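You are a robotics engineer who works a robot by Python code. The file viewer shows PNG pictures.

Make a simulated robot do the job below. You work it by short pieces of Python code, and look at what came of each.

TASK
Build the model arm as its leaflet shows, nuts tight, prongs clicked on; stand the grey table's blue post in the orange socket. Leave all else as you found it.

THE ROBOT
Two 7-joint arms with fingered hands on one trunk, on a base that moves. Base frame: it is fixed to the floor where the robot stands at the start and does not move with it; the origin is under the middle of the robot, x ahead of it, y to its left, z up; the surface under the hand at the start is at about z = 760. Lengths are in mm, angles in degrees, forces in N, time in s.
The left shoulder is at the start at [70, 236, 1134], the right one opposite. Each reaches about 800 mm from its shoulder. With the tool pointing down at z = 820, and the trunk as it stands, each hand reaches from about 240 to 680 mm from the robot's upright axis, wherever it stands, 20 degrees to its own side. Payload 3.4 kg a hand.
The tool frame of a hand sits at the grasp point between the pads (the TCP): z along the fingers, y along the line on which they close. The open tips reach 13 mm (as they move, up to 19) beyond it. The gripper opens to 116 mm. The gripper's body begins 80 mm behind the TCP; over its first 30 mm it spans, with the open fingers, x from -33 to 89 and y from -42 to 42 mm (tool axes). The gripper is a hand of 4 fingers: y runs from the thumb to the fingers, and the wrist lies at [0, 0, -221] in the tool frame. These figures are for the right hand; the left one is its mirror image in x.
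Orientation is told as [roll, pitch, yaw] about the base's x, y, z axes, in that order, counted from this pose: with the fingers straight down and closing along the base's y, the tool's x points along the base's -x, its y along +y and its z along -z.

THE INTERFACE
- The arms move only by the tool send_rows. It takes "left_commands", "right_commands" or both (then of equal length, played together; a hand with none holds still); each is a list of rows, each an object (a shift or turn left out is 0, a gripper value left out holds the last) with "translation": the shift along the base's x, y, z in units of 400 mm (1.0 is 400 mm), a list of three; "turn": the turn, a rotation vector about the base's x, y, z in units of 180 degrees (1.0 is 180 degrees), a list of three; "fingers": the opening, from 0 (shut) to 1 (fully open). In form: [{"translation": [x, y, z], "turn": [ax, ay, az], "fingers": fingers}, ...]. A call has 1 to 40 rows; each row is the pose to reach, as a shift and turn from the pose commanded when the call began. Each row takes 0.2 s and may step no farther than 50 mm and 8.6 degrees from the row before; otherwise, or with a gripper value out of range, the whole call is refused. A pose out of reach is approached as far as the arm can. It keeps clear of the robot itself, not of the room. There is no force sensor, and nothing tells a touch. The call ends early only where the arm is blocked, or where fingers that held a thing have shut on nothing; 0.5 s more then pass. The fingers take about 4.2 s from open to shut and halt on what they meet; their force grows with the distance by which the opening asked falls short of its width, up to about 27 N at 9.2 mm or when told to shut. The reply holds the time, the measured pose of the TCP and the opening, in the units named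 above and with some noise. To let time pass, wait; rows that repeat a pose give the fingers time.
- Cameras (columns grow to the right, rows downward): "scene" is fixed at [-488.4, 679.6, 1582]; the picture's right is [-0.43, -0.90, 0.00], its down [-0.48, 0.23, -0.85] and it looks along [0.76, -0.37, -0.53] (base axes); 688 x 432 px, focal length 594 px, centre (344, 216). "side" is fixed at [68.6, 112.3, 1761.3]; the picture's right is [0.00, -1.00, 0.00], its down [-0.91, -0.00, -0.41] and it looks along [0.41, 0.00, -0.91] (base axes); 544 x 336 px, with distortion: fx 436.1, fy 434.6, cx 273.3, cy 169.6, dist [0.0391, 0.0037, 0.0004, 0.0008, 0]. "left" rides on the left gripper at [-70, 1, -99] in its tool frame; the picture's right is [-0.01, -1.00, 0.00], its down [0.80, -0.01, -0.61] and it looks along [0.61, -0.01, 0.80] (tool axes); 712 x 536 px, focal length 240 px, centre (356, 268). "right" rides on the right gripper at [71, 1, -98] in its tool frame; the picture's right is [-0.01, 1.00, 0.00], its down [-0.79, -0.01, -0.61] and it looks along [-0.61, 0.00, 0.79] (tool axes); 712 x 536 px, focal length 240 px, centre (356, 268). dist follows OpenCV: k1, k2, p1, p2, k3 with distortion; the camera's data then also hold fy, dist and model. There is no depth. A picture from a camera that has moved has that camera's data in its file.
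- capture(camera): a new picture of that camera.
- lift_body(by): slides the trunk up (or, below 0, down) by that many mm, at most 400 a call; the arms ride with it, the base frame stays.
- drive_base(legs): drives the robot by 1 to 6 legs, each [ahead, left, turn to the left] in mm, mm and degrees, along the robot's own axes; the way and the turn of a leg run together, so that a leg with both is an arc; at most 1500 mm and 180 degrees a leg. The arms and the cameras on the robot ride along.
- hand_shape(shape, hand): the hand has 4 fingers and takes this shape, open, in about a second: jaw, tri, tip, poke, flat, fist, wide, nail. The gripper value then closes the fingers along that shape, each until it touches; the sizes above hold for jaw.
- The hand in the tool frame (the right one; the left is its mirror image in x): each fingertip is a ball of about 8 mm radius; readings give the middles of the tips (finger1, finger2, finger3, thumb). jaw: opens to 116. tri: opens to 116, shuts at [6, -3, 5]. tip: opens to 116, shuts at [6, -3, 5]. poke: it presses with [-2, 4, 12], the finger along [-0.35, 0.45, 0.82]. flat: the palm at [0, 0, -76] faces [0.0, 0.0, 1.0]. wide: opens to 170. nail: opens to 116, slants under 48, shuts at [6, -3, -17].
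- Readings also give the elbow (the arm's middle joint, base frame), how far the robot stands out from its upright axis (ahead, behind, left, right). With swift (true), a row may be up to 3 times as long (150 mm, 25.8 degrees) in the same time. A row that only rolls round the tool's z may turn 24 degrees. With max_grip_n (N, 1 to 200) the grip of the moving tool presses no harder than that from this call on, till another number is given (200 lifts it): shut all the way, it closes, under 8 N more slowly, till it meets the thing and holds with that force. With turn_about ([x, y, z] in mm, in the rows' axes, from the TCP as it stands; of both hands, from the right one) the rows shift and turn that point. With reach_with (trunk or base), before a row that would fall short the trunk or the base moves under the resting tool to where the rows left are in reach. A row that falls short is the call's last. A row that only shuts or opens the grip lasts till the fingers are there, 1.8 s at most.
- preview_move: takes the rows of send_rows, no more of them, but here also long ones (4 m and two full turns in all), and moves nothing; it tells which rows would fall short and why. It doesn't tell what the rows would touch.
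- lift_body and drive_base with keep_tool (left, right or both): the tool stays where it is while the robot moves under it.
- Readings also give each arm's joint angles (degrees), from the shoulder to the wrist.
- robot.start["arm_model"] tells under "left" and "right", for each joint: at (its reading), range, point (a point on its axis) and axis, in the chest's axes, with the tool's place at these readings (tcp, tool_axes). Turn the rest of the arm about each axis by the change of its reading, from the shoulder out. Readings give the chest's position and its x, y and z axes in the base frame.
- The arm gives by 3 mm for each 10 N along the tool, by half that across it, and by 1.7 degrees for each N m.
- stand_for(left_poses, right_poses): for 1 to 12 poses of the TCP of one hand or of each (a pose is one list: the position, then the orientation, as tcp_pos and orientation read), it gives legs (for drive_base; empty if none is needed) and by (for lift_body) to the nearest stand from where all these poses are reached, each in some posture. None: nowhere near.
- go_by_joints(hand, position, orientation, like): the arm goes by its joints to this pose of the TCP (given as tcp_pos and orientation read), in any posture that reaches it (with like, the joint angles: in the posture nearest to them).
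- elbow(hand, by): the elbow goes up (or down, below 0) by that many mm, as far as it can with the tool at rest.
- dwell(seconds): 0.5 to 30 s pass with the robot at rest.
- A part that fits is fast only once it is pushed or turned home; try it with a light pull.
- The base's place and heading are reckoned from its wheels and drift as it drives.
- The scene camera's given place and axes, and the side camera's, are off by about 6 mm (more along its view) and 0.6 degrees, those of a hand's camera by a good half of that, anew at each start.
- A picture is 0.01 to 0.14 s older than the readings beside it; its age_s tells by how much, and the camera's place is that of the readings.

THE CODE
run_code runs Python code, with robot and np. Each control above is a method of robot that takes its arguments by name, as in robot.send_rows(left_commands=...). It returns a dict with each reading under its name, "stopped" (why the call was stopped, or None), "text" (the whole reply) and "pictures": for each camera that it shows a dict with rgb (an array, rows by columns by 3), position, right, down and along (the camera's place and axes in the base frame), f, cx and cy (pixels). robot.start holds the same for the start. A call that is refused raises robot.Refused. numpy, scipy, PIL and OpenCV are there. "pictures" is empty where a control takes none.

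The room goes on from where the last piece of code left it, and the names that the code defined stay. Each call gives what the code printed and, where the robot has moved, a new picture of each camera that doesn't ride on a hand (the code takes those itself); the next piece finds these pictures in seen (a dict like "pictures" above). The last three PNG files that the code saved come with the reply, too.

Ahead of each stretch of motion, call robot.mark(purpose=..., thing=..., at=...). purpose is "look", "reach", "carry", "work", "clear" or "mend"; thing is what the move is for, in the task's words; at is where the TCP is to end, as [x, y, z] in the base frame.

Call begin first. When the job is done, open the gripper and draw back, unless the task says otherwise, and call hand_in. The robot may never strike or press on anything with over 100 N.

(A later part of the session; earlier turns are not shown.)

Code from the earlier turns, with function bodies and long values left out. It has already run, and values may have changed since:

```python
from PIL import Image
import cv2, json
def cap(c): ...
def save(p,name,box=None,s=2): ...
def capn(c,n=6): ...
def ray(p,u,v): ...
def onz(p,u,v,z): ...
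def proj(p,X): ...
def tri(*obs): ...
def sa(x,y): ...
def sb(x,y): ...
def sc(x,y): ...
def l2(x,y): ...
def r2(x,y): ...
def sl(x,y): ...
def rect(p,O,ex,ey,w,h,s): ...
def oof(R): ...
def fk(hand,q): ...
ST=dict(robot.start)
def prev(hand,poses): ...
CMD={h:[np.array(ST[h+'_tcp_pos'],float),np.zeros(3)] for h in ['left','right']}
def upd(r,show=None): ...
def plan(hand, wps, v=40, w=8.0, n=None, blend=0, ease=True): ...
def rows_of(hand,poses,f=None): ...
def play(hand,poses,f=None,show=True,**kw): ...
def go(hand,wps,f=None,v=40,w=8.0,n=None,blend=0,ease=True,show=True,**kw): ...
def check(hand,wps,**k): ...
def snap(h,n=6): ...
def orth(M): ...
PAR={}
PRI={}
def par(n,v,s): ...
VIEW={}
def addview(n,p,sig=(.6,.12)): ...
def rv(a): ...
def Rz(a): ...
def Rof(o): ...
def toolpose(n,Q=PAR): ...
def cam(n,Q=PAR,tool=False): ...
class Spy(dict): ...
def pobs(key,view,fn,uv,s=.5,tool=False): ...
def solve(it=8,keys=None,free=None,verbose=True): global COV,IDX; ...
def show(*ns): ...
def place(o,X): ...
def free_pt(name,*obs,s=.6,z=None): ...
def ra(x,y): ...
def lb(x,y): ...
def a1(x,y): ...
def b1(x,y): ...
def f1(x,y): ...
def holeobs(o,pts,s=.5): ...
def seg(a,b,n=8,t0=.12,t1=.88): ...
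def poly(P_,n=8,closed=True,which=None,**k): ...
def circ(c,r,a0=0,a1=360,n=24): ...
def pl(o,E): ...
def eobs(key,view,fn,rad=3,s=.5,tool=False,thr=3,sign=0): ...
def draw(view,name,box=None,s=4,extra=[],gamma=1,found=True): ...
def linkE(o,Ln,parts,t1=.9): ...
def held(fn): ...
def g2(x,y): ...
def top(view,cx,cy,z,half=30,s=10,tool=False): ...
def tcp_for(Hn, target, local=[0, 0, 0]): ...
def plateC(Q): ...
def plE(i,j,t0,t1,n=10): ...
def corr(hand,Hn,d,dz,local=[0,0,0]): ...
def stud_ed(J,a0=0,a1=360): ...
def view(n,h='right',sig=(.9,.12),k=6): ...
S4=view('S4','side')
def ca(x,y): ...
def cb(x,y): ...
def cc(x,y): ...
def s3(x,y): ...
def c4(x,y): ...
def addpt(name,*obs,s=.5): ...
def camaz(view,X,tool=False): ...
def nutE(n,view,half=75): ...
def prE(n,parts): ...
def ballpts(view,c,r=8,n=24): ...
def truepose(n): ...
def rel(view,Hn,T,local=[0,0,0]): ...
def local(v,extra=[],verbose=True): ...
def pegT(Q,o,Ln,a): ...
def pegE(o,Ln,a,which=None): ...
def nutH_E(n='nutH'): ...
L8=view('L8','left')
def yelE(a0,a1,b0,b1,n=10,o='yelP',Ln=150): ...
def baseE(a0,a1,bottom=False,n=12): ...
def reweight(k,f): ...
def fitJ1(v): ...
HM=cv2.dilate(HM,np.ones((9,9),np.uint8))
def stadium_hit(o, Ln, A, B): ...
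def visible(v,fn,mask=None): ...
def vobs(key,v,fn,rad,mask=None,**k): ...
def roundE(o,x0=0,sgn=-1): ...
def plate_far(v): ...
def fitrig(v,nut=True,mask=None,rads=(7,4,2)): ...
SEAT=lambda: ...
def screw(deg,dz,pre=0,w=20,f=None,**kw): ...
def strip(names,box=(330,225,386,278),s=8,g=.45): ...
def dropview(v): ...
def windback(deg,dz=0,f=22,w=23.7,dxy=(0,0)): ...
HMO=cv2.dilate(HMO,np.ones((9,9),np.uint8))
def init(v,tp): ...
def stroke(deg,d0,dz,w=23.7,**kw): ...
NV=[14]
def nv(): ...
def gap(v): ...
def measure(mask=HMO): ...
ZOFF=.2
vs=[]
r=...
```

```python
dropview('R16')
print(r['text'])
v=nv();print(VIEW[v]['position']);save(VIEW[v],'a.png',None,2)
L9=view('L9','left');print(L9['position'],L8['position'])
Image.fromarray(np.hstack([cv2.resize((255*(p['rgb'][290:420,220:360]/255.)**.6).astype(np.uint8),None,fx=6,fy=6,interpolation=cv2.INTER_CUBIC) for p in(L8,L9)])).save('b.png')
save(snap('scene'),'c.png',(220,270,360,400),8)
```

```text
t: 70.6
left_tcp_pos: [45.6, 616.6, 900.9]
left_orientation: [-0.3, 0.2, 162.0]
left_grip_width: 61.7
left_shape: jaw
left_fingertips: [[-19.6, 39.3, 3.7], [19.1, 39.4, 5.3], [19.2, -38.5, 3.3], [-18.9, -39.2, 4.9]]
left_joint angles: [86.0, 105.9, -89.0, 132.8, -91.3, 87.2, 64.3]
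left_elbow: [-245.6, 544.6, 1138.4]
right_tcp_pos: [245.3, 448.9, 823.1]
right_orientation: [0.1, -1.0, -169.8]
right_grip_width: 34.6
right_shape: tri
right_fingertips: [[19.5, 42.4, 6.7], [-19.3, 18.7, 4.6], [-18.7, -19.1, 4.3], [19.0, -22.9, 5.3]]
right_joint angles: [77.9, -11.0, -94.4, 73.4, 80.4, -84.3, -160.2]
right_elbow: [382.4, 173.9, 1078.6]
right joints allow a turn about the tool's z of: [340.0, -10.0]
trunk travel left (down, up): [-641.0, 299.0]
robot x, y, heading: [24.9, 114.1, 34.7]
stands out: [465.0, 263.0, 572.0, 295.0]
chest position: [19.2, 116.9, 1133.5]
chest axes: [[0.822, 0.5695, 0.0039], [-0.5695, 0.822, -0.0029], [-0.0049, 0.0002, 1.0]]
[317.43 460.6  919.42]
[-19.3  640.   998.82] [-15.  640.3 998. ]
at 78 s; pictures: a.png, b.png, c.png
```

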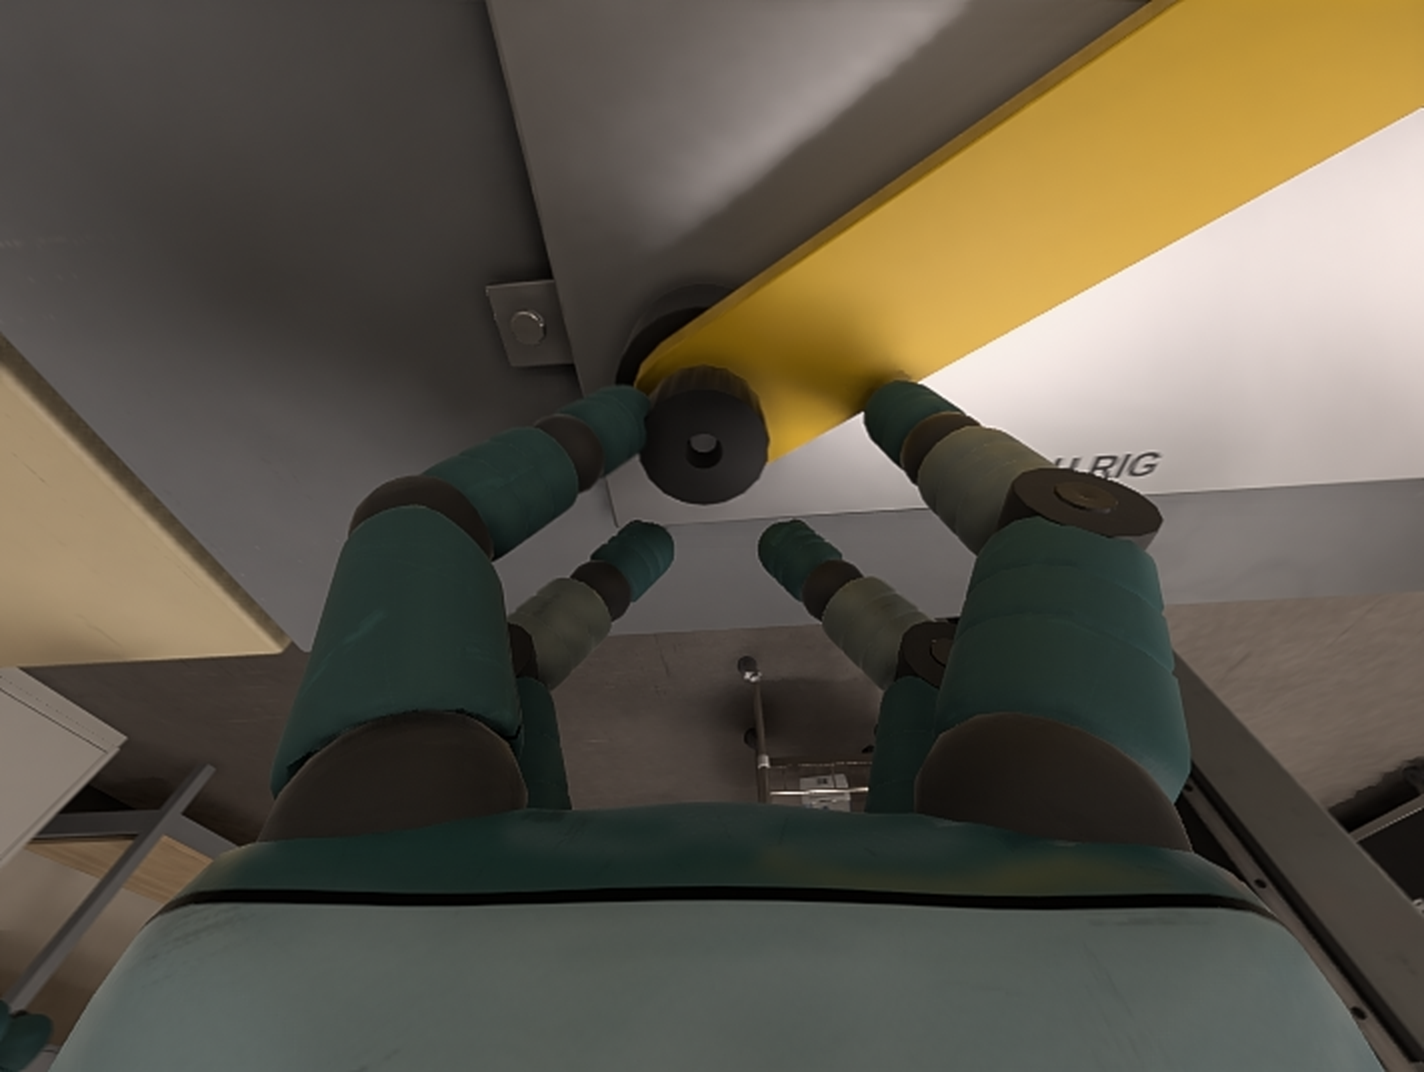

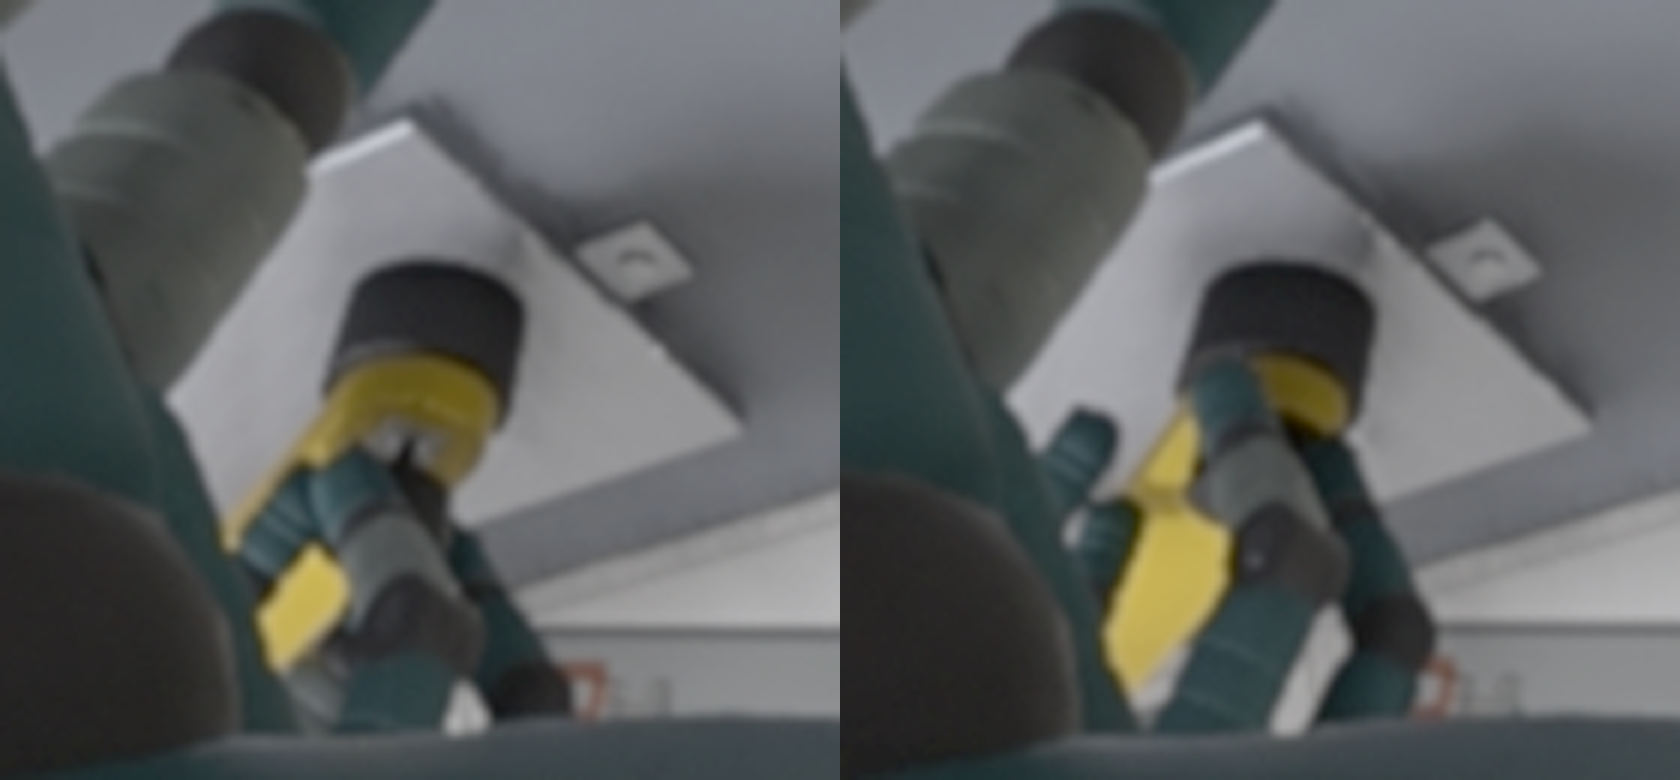

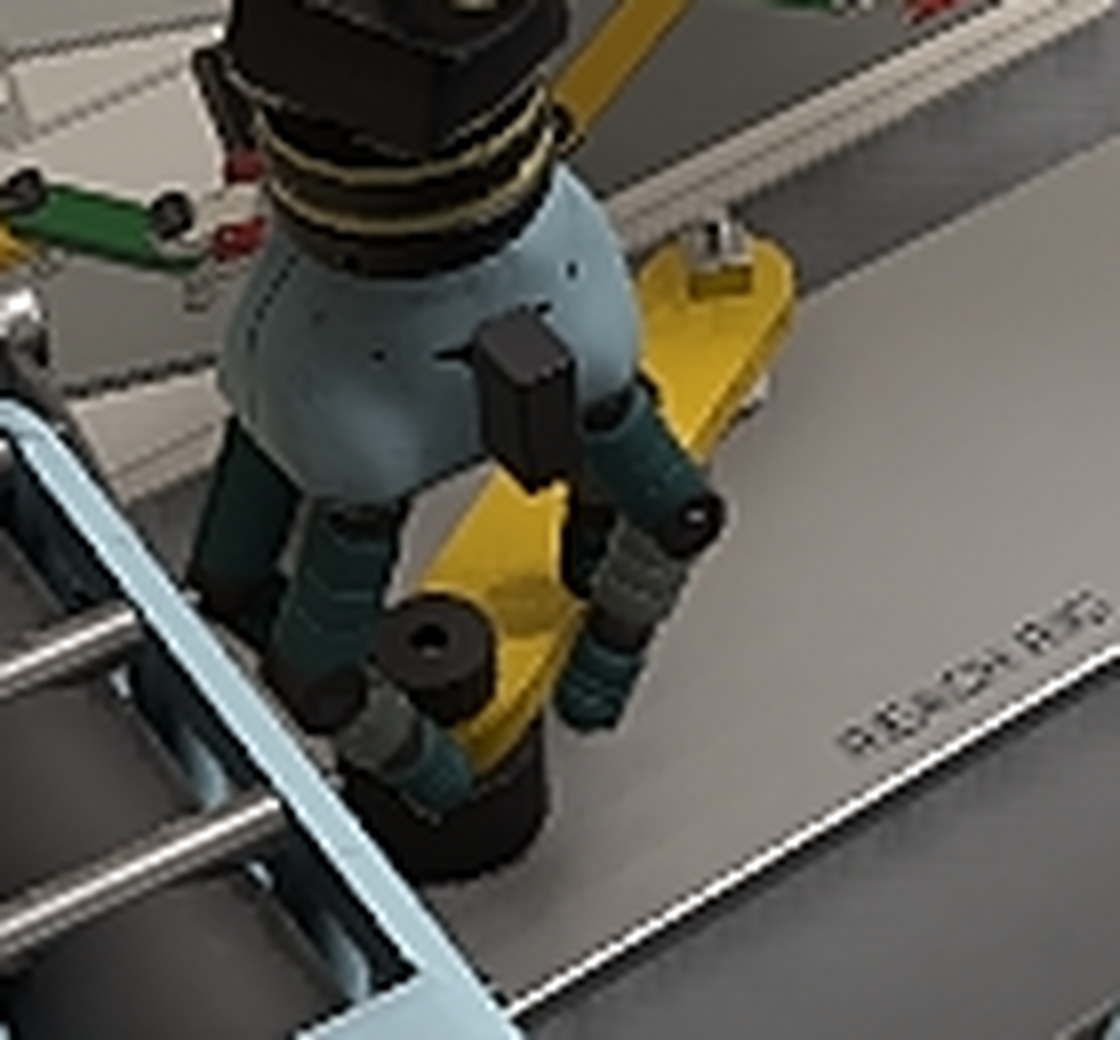

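```python
robot.mark(purpose='mend',thing='first nut',at=[261,456,828])
ps=np.array([[255,453,821.5,0,0,190],[250,451,822.5,0,0,188],[249,451,826,0,0,187],[250,451.5,829,0,0,187],[255.5,454,829,0,0,189.5],[260.9,456,828,0,0,192]])
r=play('right',ps,40)
print(ST['robot x, y, heading'])
v=measure();draw(v,'a.png',None,2,gamma=.7)
S5=view('S5','side');C5=view('C5','scene')
Image.fromarray(np.hstack([cv2.resize(p['rgb'][205:260,140:200],None,fx=12,fy=12,interpolation=cv2.INTER_CUBIC) for p in(S4,S5)])).save('b.png')
```

```text
t 79.5 right pos [259.1, 456.0, 829.0] ori [0.2, -0.2, -167.9] err [-1.8  0.   1. ] w 32.9
   tips [[18.8, 15.1, -0.5], [-18.6, 28.1, 5.0], [-19.9, -27.4, 5.6], [18.1, -21.4, 3.2]] q [79.5, -11.2, -94.7, 72.4, 81.0, -84.6, -162.8] elb [381.4, 173.3, 1085.6] chest [24.5, 119.6, 1134.1]
[25.5, 114.4, 34.7]
rms {}
tcp [262.64 456.21 829.07] cmd [260.9 456.  828.    0.    0.  192. ] ori [  0.28   0.58 191.27]
nutH [-0.47  0.09 -6.19  0.  ] to seat [-0.5  -0.33 -2.45]
R18 gap 1.62
at 80 s; pictures: scene, side, a.png, b.png
```

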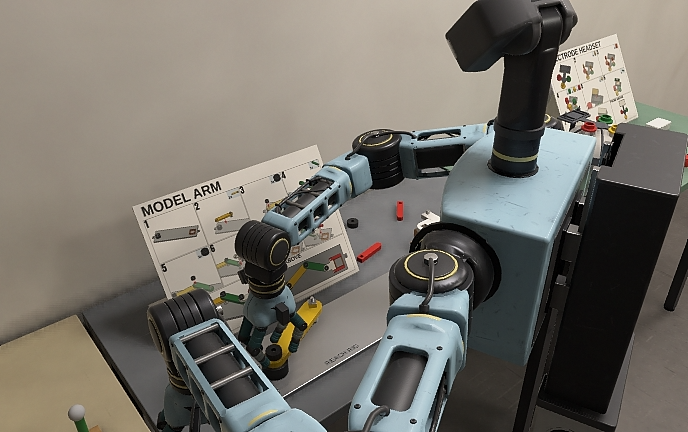

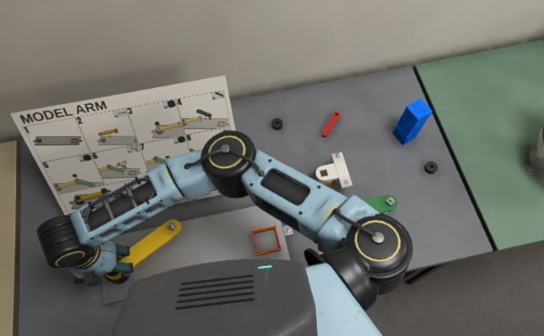

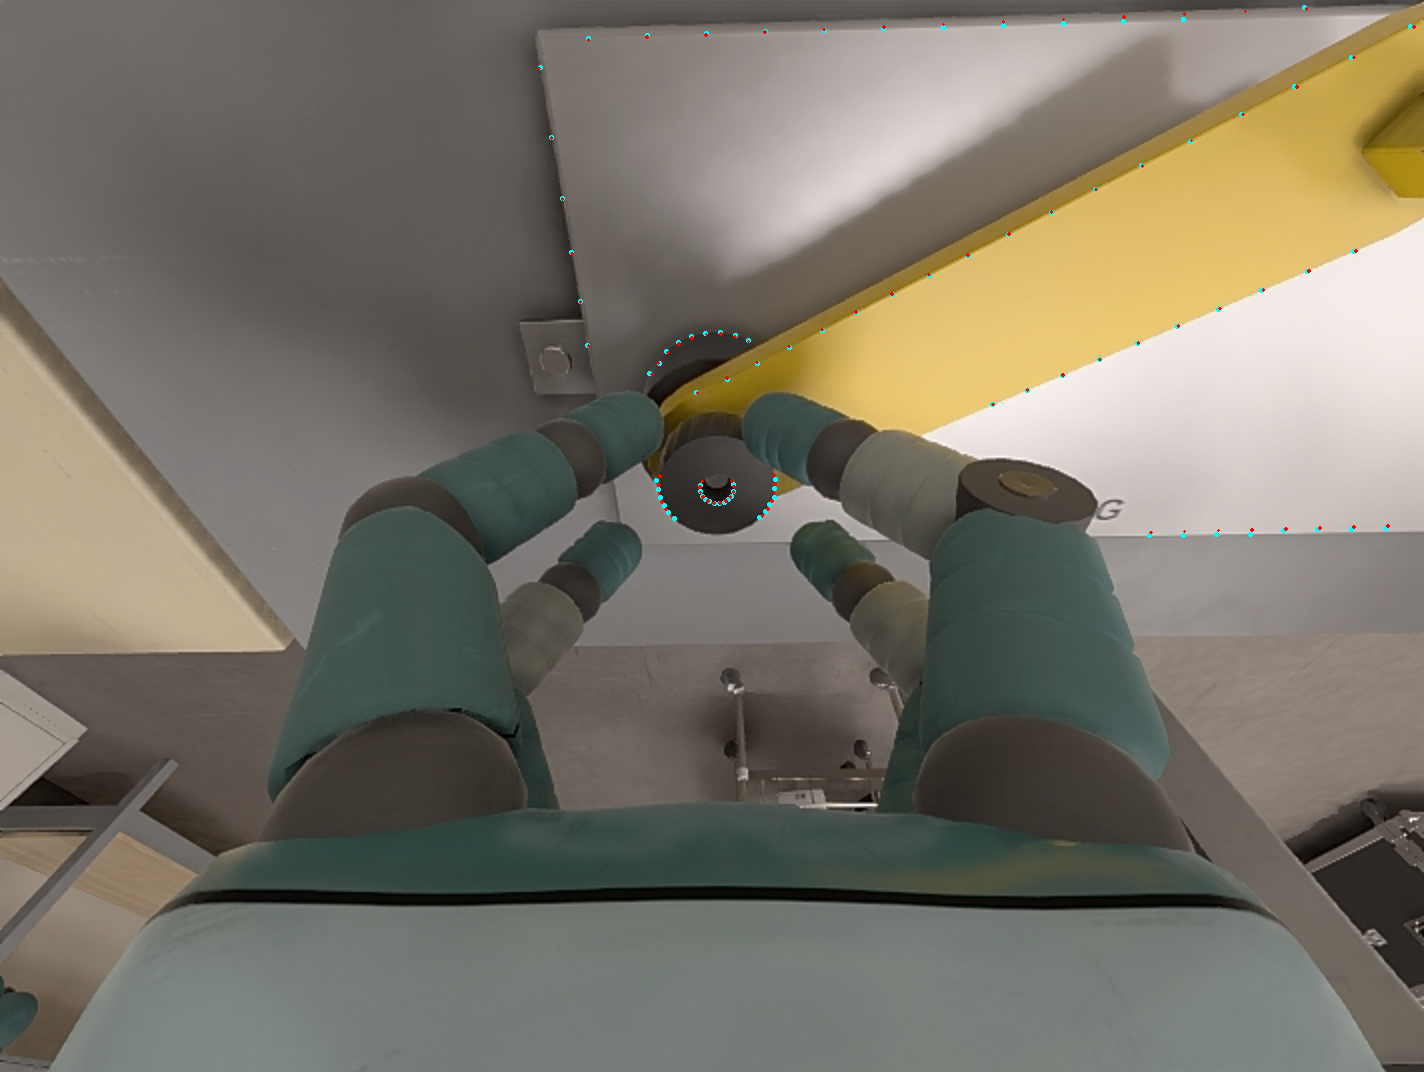

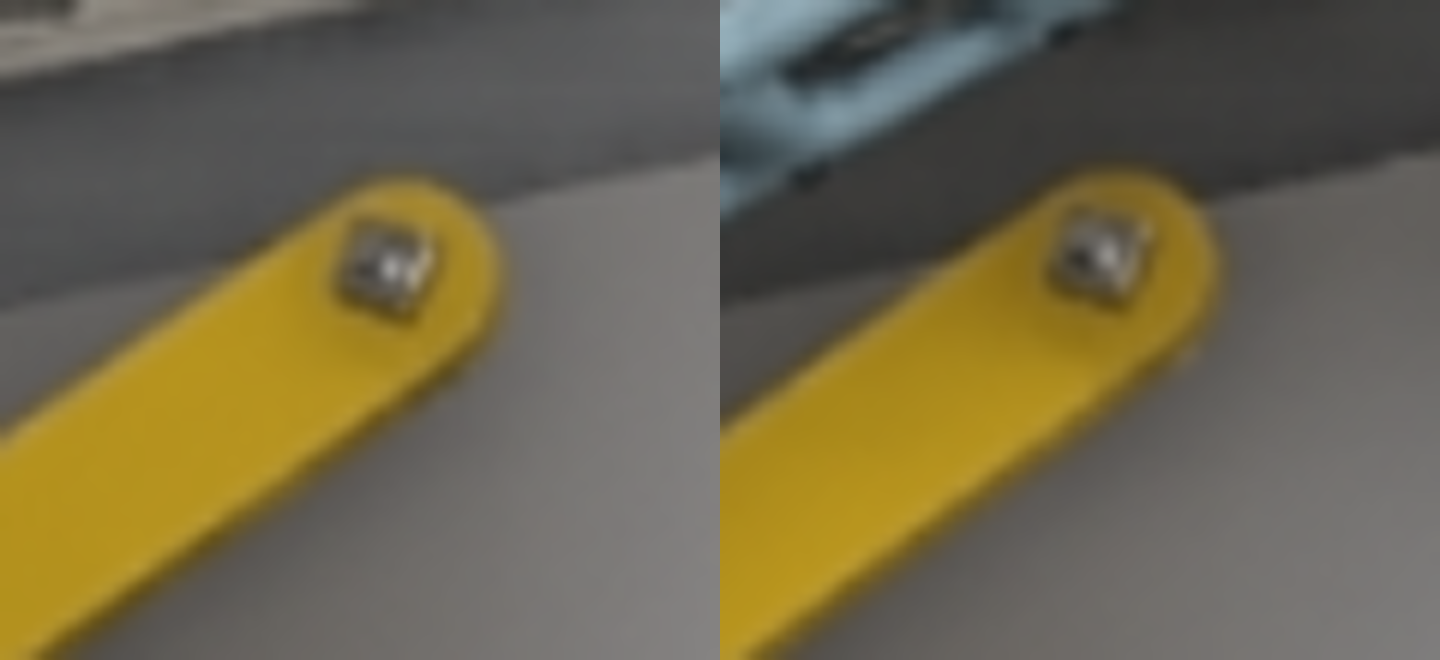

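```python
par('yelQ',PAR['yelP']+[0,0,0,.6,0,0],[.4,.4,.2,1,.2,.1]);OCC=[('yelQ',150)]
robot.mark(purpose='work',thing='first nut',at=[261,456,822])
ps=np.array([[260.9,456,825,0,0,192],[260.9,456,823.2,0,0,192],[260.9,456,823.2,0,0,192]])
r=play('right',ps,[40,40,0],max_grip_n=15)
v=measure(HM);draw(v,'a.png',(240,130,480,330),6,gamma=.6)
```

```text
t 82.6 right pos [259.5, 454.2, 822.6] ori [0.2, -0.2, -168.0] err [-1.4 -1.8 -0.6] w 2.7
   tips [[19.8, 6.2, 3.5], [-18.7, 6.2, 3.6], [-18.6, -6.5, 3.6], [19.8, -5.8, 3.0]] q [78.9, -11.2, -95.1, 72.3, 80.6, -84.1, -162.7] elb [385.3, 176.0, 1083.7] chest [24.4, 119.3, 1135.1]
rms {}
tcp [263.13 454.98 823.61] cmd [260.9 456.  823.2   0.    0.  192. ] ori [  0.22   0.3  191.64]
nutH [-0.23 -1.07 -1.09  0.  ] to seat [-0.4  -0.21 -2.09]
R19 gap 1.44
at 83 s; pictures: scene, side, a.png
```

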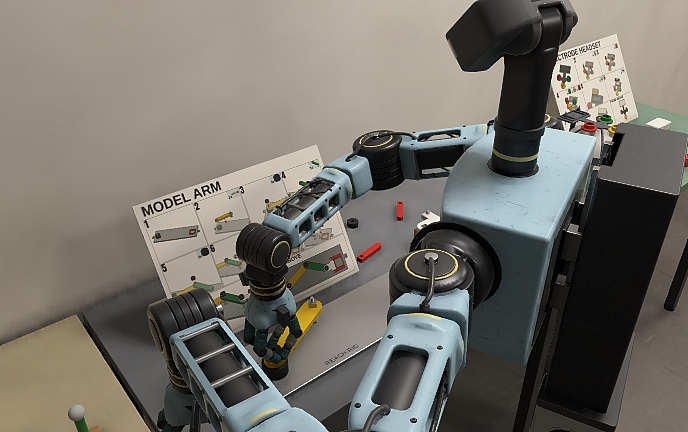

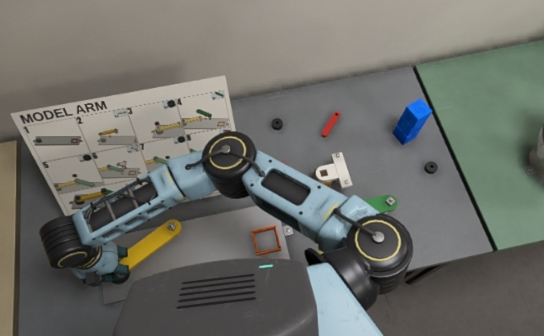

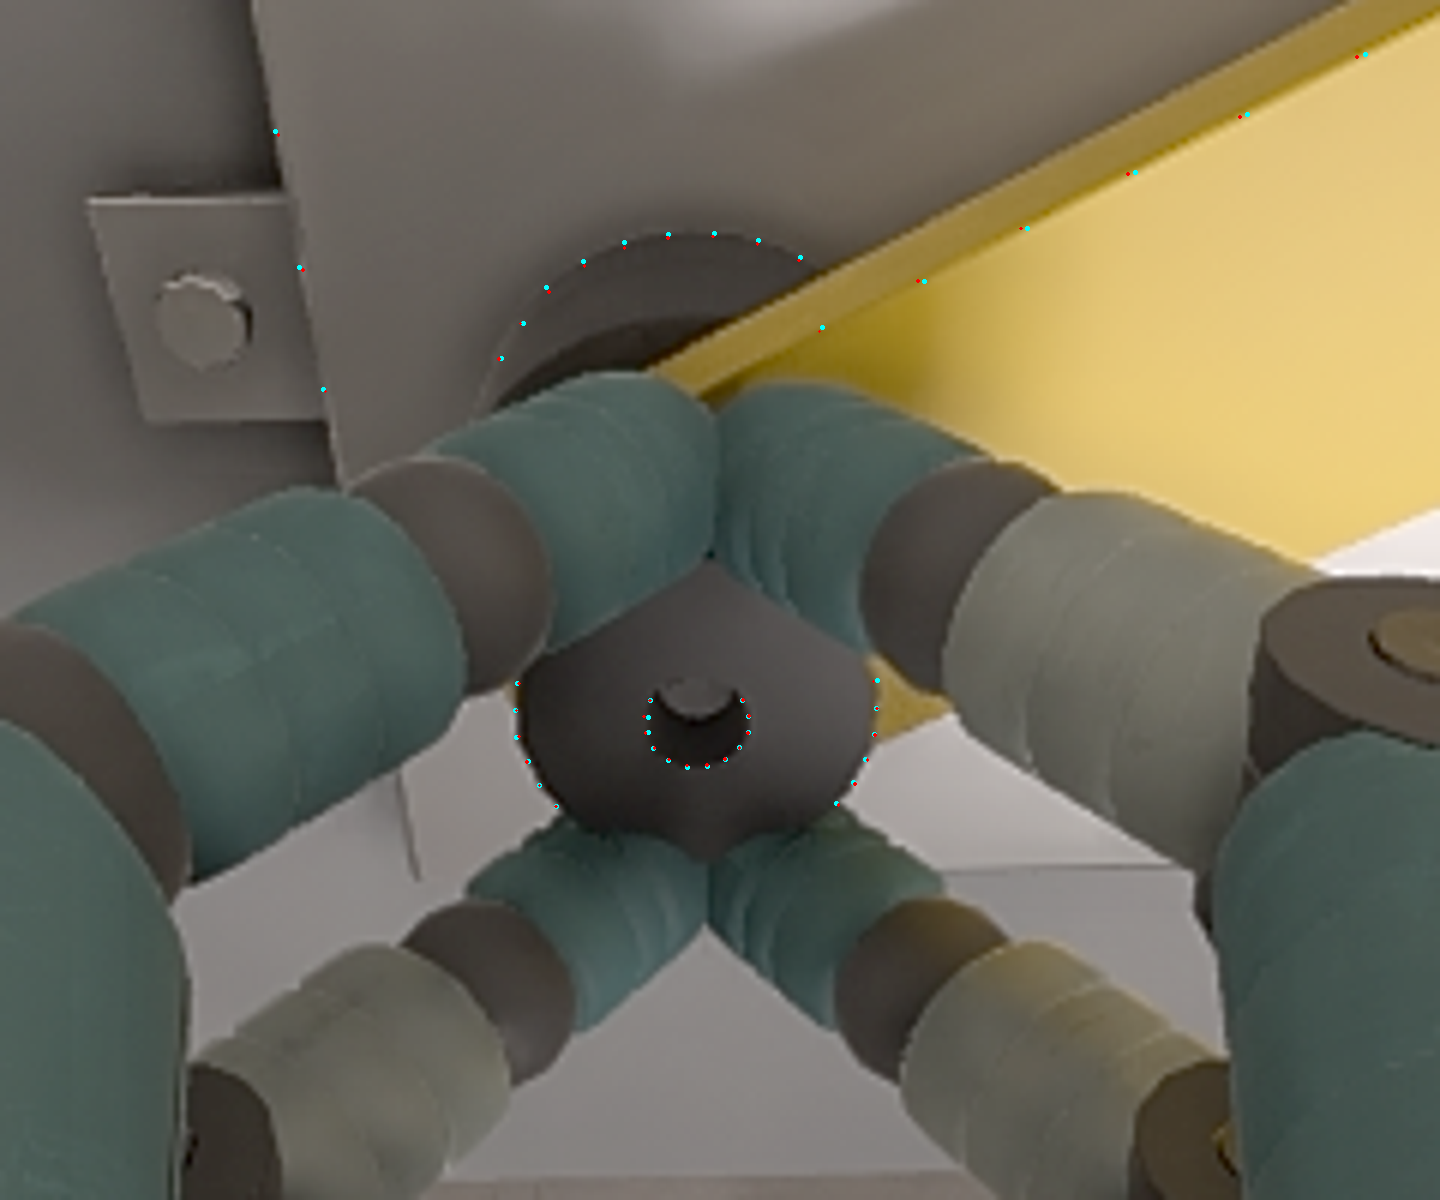

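```python
def okpos(lim=5.5): return np.linalg.norm((np.array(ST['right_tcp_pos'])-CMD['right'][0])[:2]-BIAS)<lim
BIAS=np.array([-1.2,-1.8])
vs=['R19']
for i in range(3):
    p,o=CMD['right'];a=np.r_[p,o]
    r=play('right',np.array([a+np.array([0,.2,-.3,0,0,-110])*(k+1)/5 for k in range(5)]))
    v=measure(HM);vs.append(v)
    if r['stopped'] or not okpos(): break
strip(vs,(320,215,396,285),5,.45).save('b.png')
```

```text
t 84.2 right pos [259.7, 456.7, 822.5] ori [0.4, 0.0, 82.3] err [-1.2  0.5 -0.4] w 1.6
   tips [[19.1, 5.5, 3.7], [-19.6, 4.2, 2.8], [-18.9, -5.1, 3.3], [20.4, -4.0, 1.9]] q [75.2, -10.7, -91.1, 72.6, 75.7, -87.0, -53.7] elb [379.5, 172.5, 1065.2] chest [24.6, 119.8, 1133.8]
rms {}
tcp [261.99 456.24 822.48] cmd [260.9 456.2 822.9   0.    0.   82. ] ori [ 0.12 -0.02 82.14]
nutH [ 0.16 -0.62 -1.36  0.  ] to seat [ 0.25 -0.5  -0.68]
R20 gap 1.38
t 85.8 right pos [260.1, 455.6, 821.5] ori [0.1, -0.1, -27.8] err [-0.8 -0.8 -1.1] w 1.2
   tips [[18.8, 4.9, 2.9], [-19.6, 4.2, 2.8], [-18.8, -3.6, 2.3], [20.4, -4.0, 1.9]] q [68.4, -11.3, -84.1, 72.4, 66.3, -92.8, 54.4] elb [374.0, 169.9, 1043.5] chest [25.6, 120.2, 1135.0]
rms {}
tcp [263.33 456.7  821.98] cmd [260.9 456.4 822.6   0.    0.  -28. ] ori [  0.2   -0.13 -27.49]
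nutH [-0.34 -1.27 -0.58  0.  ] to seat [ 0.34  0.07 -0.96]
R21 gap 0.55
t 87.4 right pos [261.1, 454.4, 821.4] ori [0.1, 0.2, -133.0] err [ 0.2 -2.2 -0.9] w 1.3
   tips [[19.5, 2.9, 2.3], [-18.6, 4.8, 3.2], [-19.2, -2.6, 2.4], [20.2, -6.2, 4.2]] q [58.7, -12.9, -74.0, 72.8, 53.0, -100.3, 155.5] elb [350.0, 164.6, 1005.9] chest [25.8, 119.0, 1133.8]
rms {('R22', 'yelQ'): 2.3}
tcp [262.65 455.66 823.75] cmd [ 260.9  456.6  822.3    0.     0.  -138. ] ori [   0.14    0.94 -134.69]
nutH [ 0.08 -0.93 -0.6   0.  ] to seat [ 0.71 -0.58 -2.71]
R22 gap 2.84
at 87 s; pictures: scene, side, b.png
```

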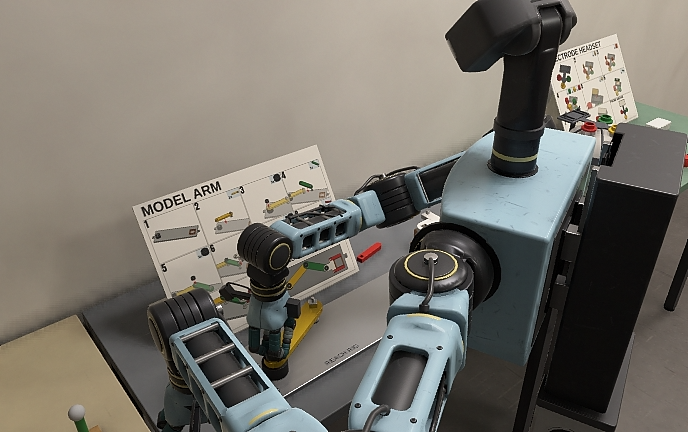

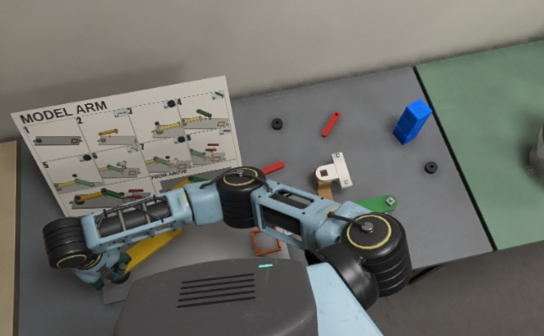

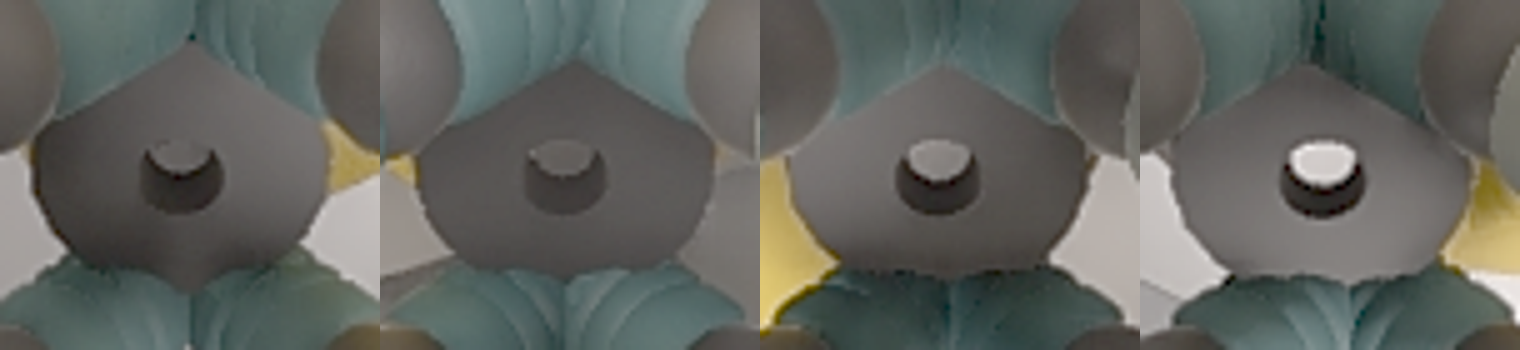

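```python
p,o=CMD['right'];a=np.r_[p,o]
r=play('right',np.array([a+np.array([0,0,0,0,0,-12])*(k+1)/2 for k in range(2)]))
v=nv()
def polar(v,c=None,r0=12.5,r1=16):
    par('nutH'+v,PAR['nutH'] if c is None else c,[.7,1,2,.001])
    for rad in(4,2):
        eobs('nH',v,nutH_E('nutH'+v),rad,tool=True,thr=1.5);solve(keys=[(v,'nH')],free=['nutH'+v],verbose=False)
    cc_=PAR['nutH'+v][:3];ang=np.radians(np.arange(0,360,.25)-VIEW[v]['ori'][2]);rr=np.linspace(r0,r1,140)
    X=cc_+np.stack([rr[:,None]*np.cos(ang),rr[:,None]*np.sin(ang),0*rr[:,None]*ang],-1)
    uv=proj(cam(v,PAR,True),X.reshape(-1,3)*[-1,1,-1]).reshape(len(rr),-1,2).astype(np.float32)-.5
    return (255*(cv2.remap(VIEW[v]['rgb'],uv[...,0],uv[...,1],cv2.INTER_CUBIC)/255.)**.5).astype(np.uint8)
Image.fromarray(np.vstack([polar(k) for k in('R14','R15','R19','R20','R21','R22',v)])).save('a.png')
strip(['R22',v],(310,205,406,295),8,.45).save('b.png')
```

```text
t 88.2 right pos [260.9, 454.4, 821.4] ori [-0.1, 0.4, -144.3] err [ 0.  -2.2 -0.9] w 1.2
   tips [[19.5, 2.9, 2.3], [-19.1, 5.4, 4.3], [-19.2, -2.6, 2.4], [20.2, -6.2, 4.2]] q [57.1, -13.3, -72.5, 73.0, 50.6, -101.4, 165.9] elb [348.4, 163.0, 996.7] chest [25.9, 118.7, 1133.8]
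at 88 s; pictures: scene, side, a.png, b.png
```

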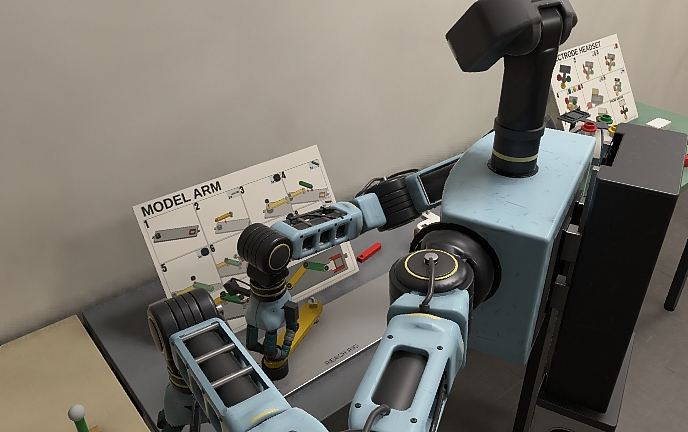

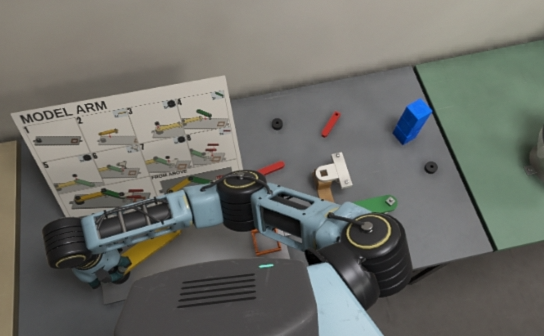

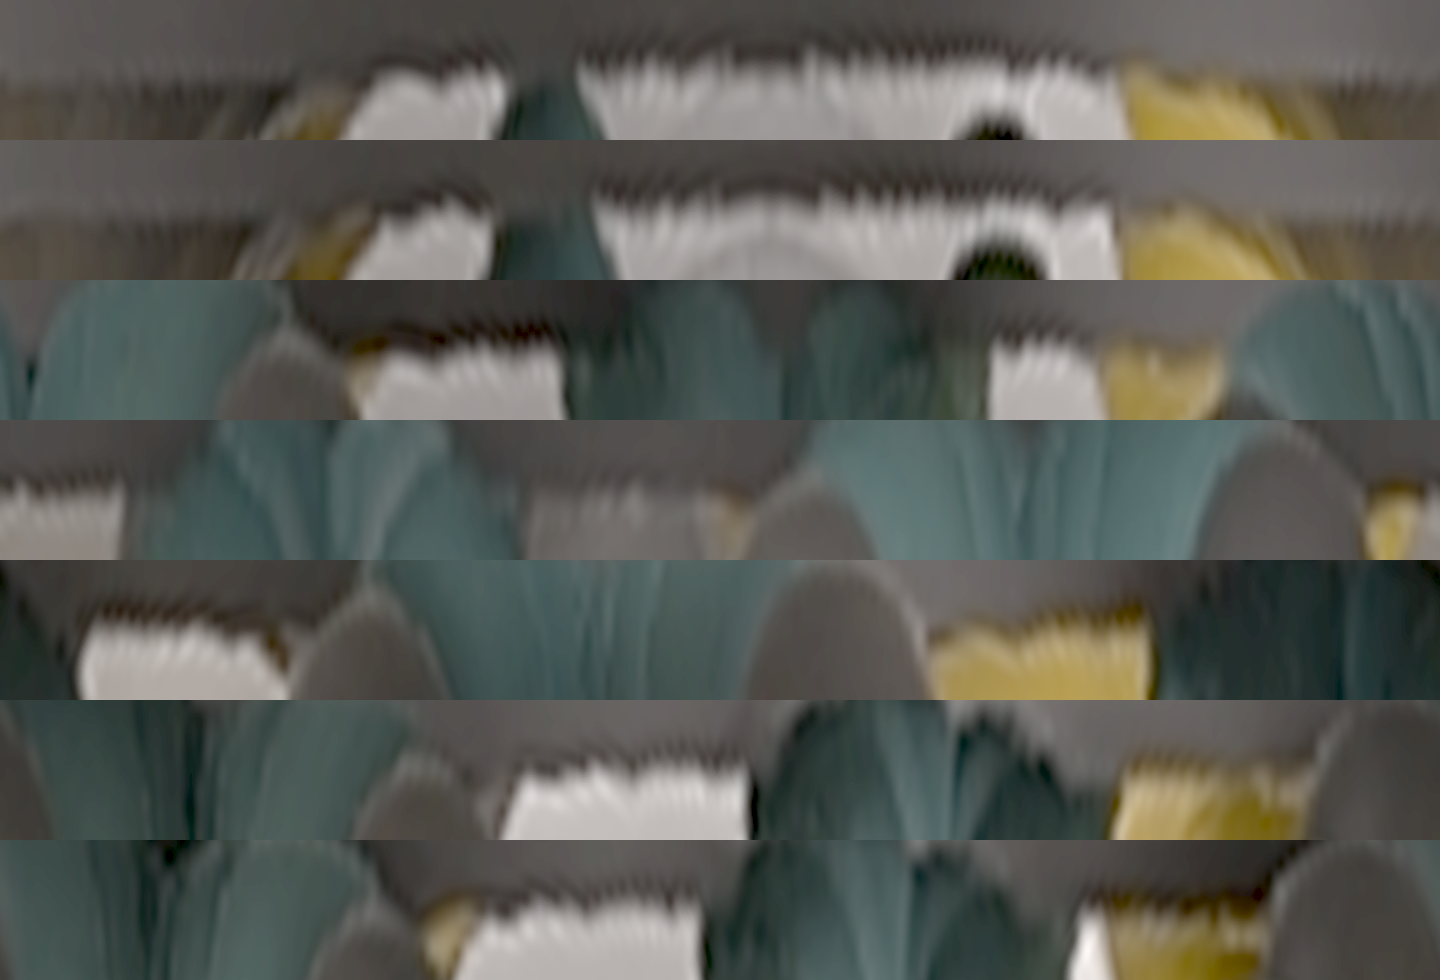

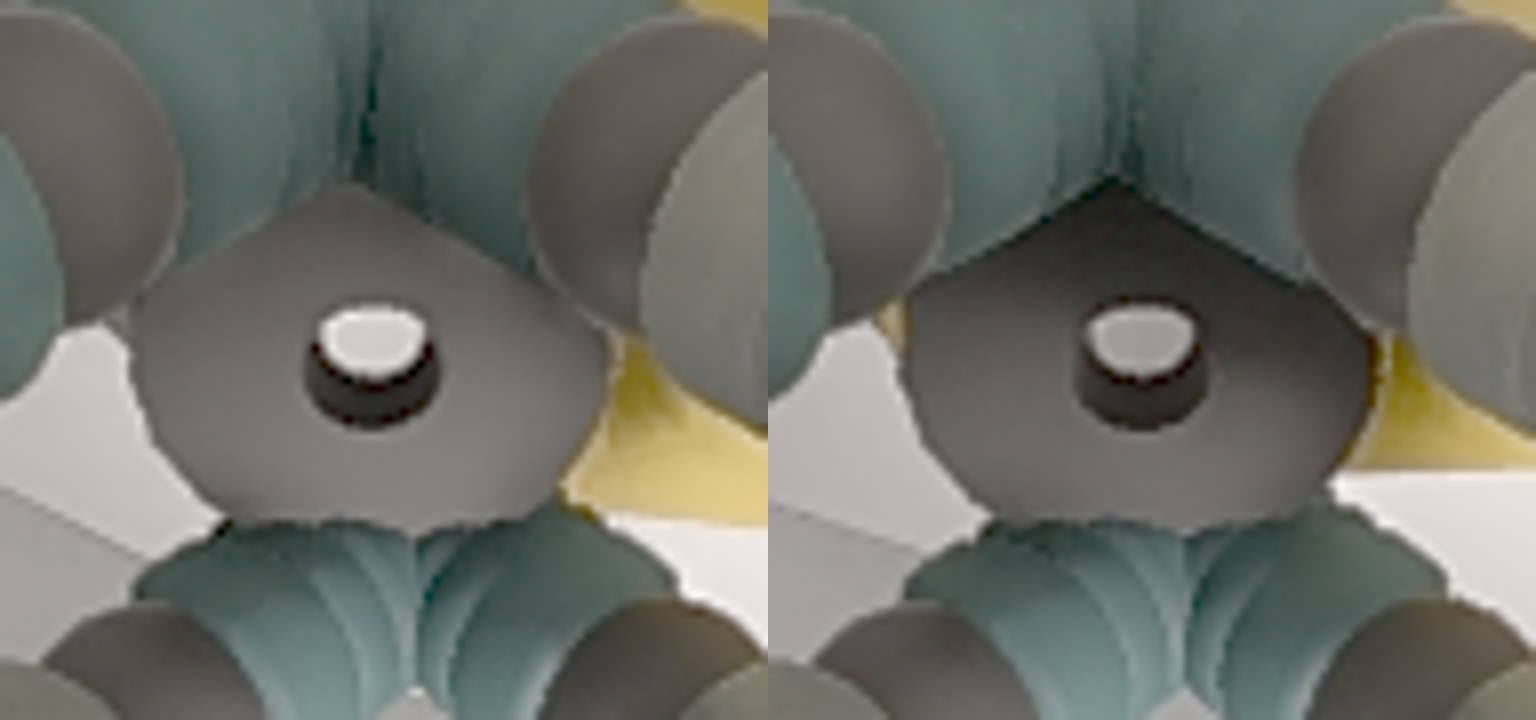

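```python
for k in('R20','R21','R22','R13','R18','R19'): dropview(k)
p,o=CMD['right'];a=np.r_[p,o]
robot.mark(purpose='clear',thing='first nut',at=[261,457,980])
r=play('right',np.array([a+[0,0,.5,0,0,5],a+[0,0,1,0,0,5.5],a+[0,0,1,0,0,5.5],a+[0,0,10,0,0,5.5],a+[0,0,25,0,0,5.5]]),[None,30,30,60,60])
robot.mark(purpose='reach',thing='green link',at=[400,-94,810])
z0=ST['chest position'][2];p0=np.array(ST['right_tcp_pos'])
r=robot.lift_body(by=130)
for h in CMD: CMD[h][0]=CMD[h][0]+[0,0,130]
upd(r,['right','left'])
r=robot.hand_shape(shape='jaw',hand='right');upd(r,['right'])
v=nv();save(VIEW[v],'a.png',None,2);print(v)
L10=view('L10','left');draw('L10','b.png',(250,310,340,410),10,gamma=.6)
```

```text
t 89.7 right pos [260.9, 455.9, 846.7] ori [0.1, 0.0, -144.2] err [ 0.  -0.7 -0.6] w 67.3
   tips [[18.8, 49.5, 3.2], [-18.9, 47.2, 3.8], [-18.4, -50.5, 2.1], [18.6, -37.6, 4.5]] q [59.7, -13.7, -70.9, 73.7, 53.1, -103.9, 166.5] elb [352.0, 167.3, 1010.5] chest [24.4, 119.1, 1134.8]
t 91.8 right pos [260.9, 454.7, 976.4] ori [0.0, 0.2, -144.5] err [ 0.  -1.9 -0.9] w 60.5
   tips [[19.0, 38.1, 4.1], [-18.5, 39.8, 4.5], [-19.2, -37.5, 5.4], [18.6, -37.6, 4.5]] q [59.7, -13.7, -71.1, 73.7, 53.1, -103.8, 166.9] elb [350.6, 166.6, 1144.5] chest [24.5, 119.5, 1264.8]
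t 91.8 left pos [49.5, 618.1, 1029.4] ori [-0.1, -0.1, 162.0] err [-2.  -1.9 -0.2] w 61.7
   tips [[-19.6, 39.3, 3.7], [19.1, 39.4, 5.3], [19.2, -38.5, 3.3], [-18.9, -39.2, 4.9]] q [86.3, 106.1, -89.6, 132.9, -91.7, 86.9, 64.2] elb [-244.6, 544.6, 1270.9] chest [24.5, 119.5, 1264.8]
t 92.7 right pos [261.3, 454.9, 976.8] ori [0.0, 0.2, -144.5] err [ 0.4 -1.7 -0.5] w 114.5
   tips [[19.0, 64.4, 4.1], [-18.5, 64.4, 5.3], [-18.6, -64.5, 5.2], [19.2, -64.6, 5.0]] q [59.8, -13.7, -71.0, 73.8, 53.2, -104.0, 166.9] elb [351.8, 167.2, 1142.2] chest [25.1, 119.7, 1265.6]
R24
at 93 s; pictures: scene, side, a.png, b.png
```

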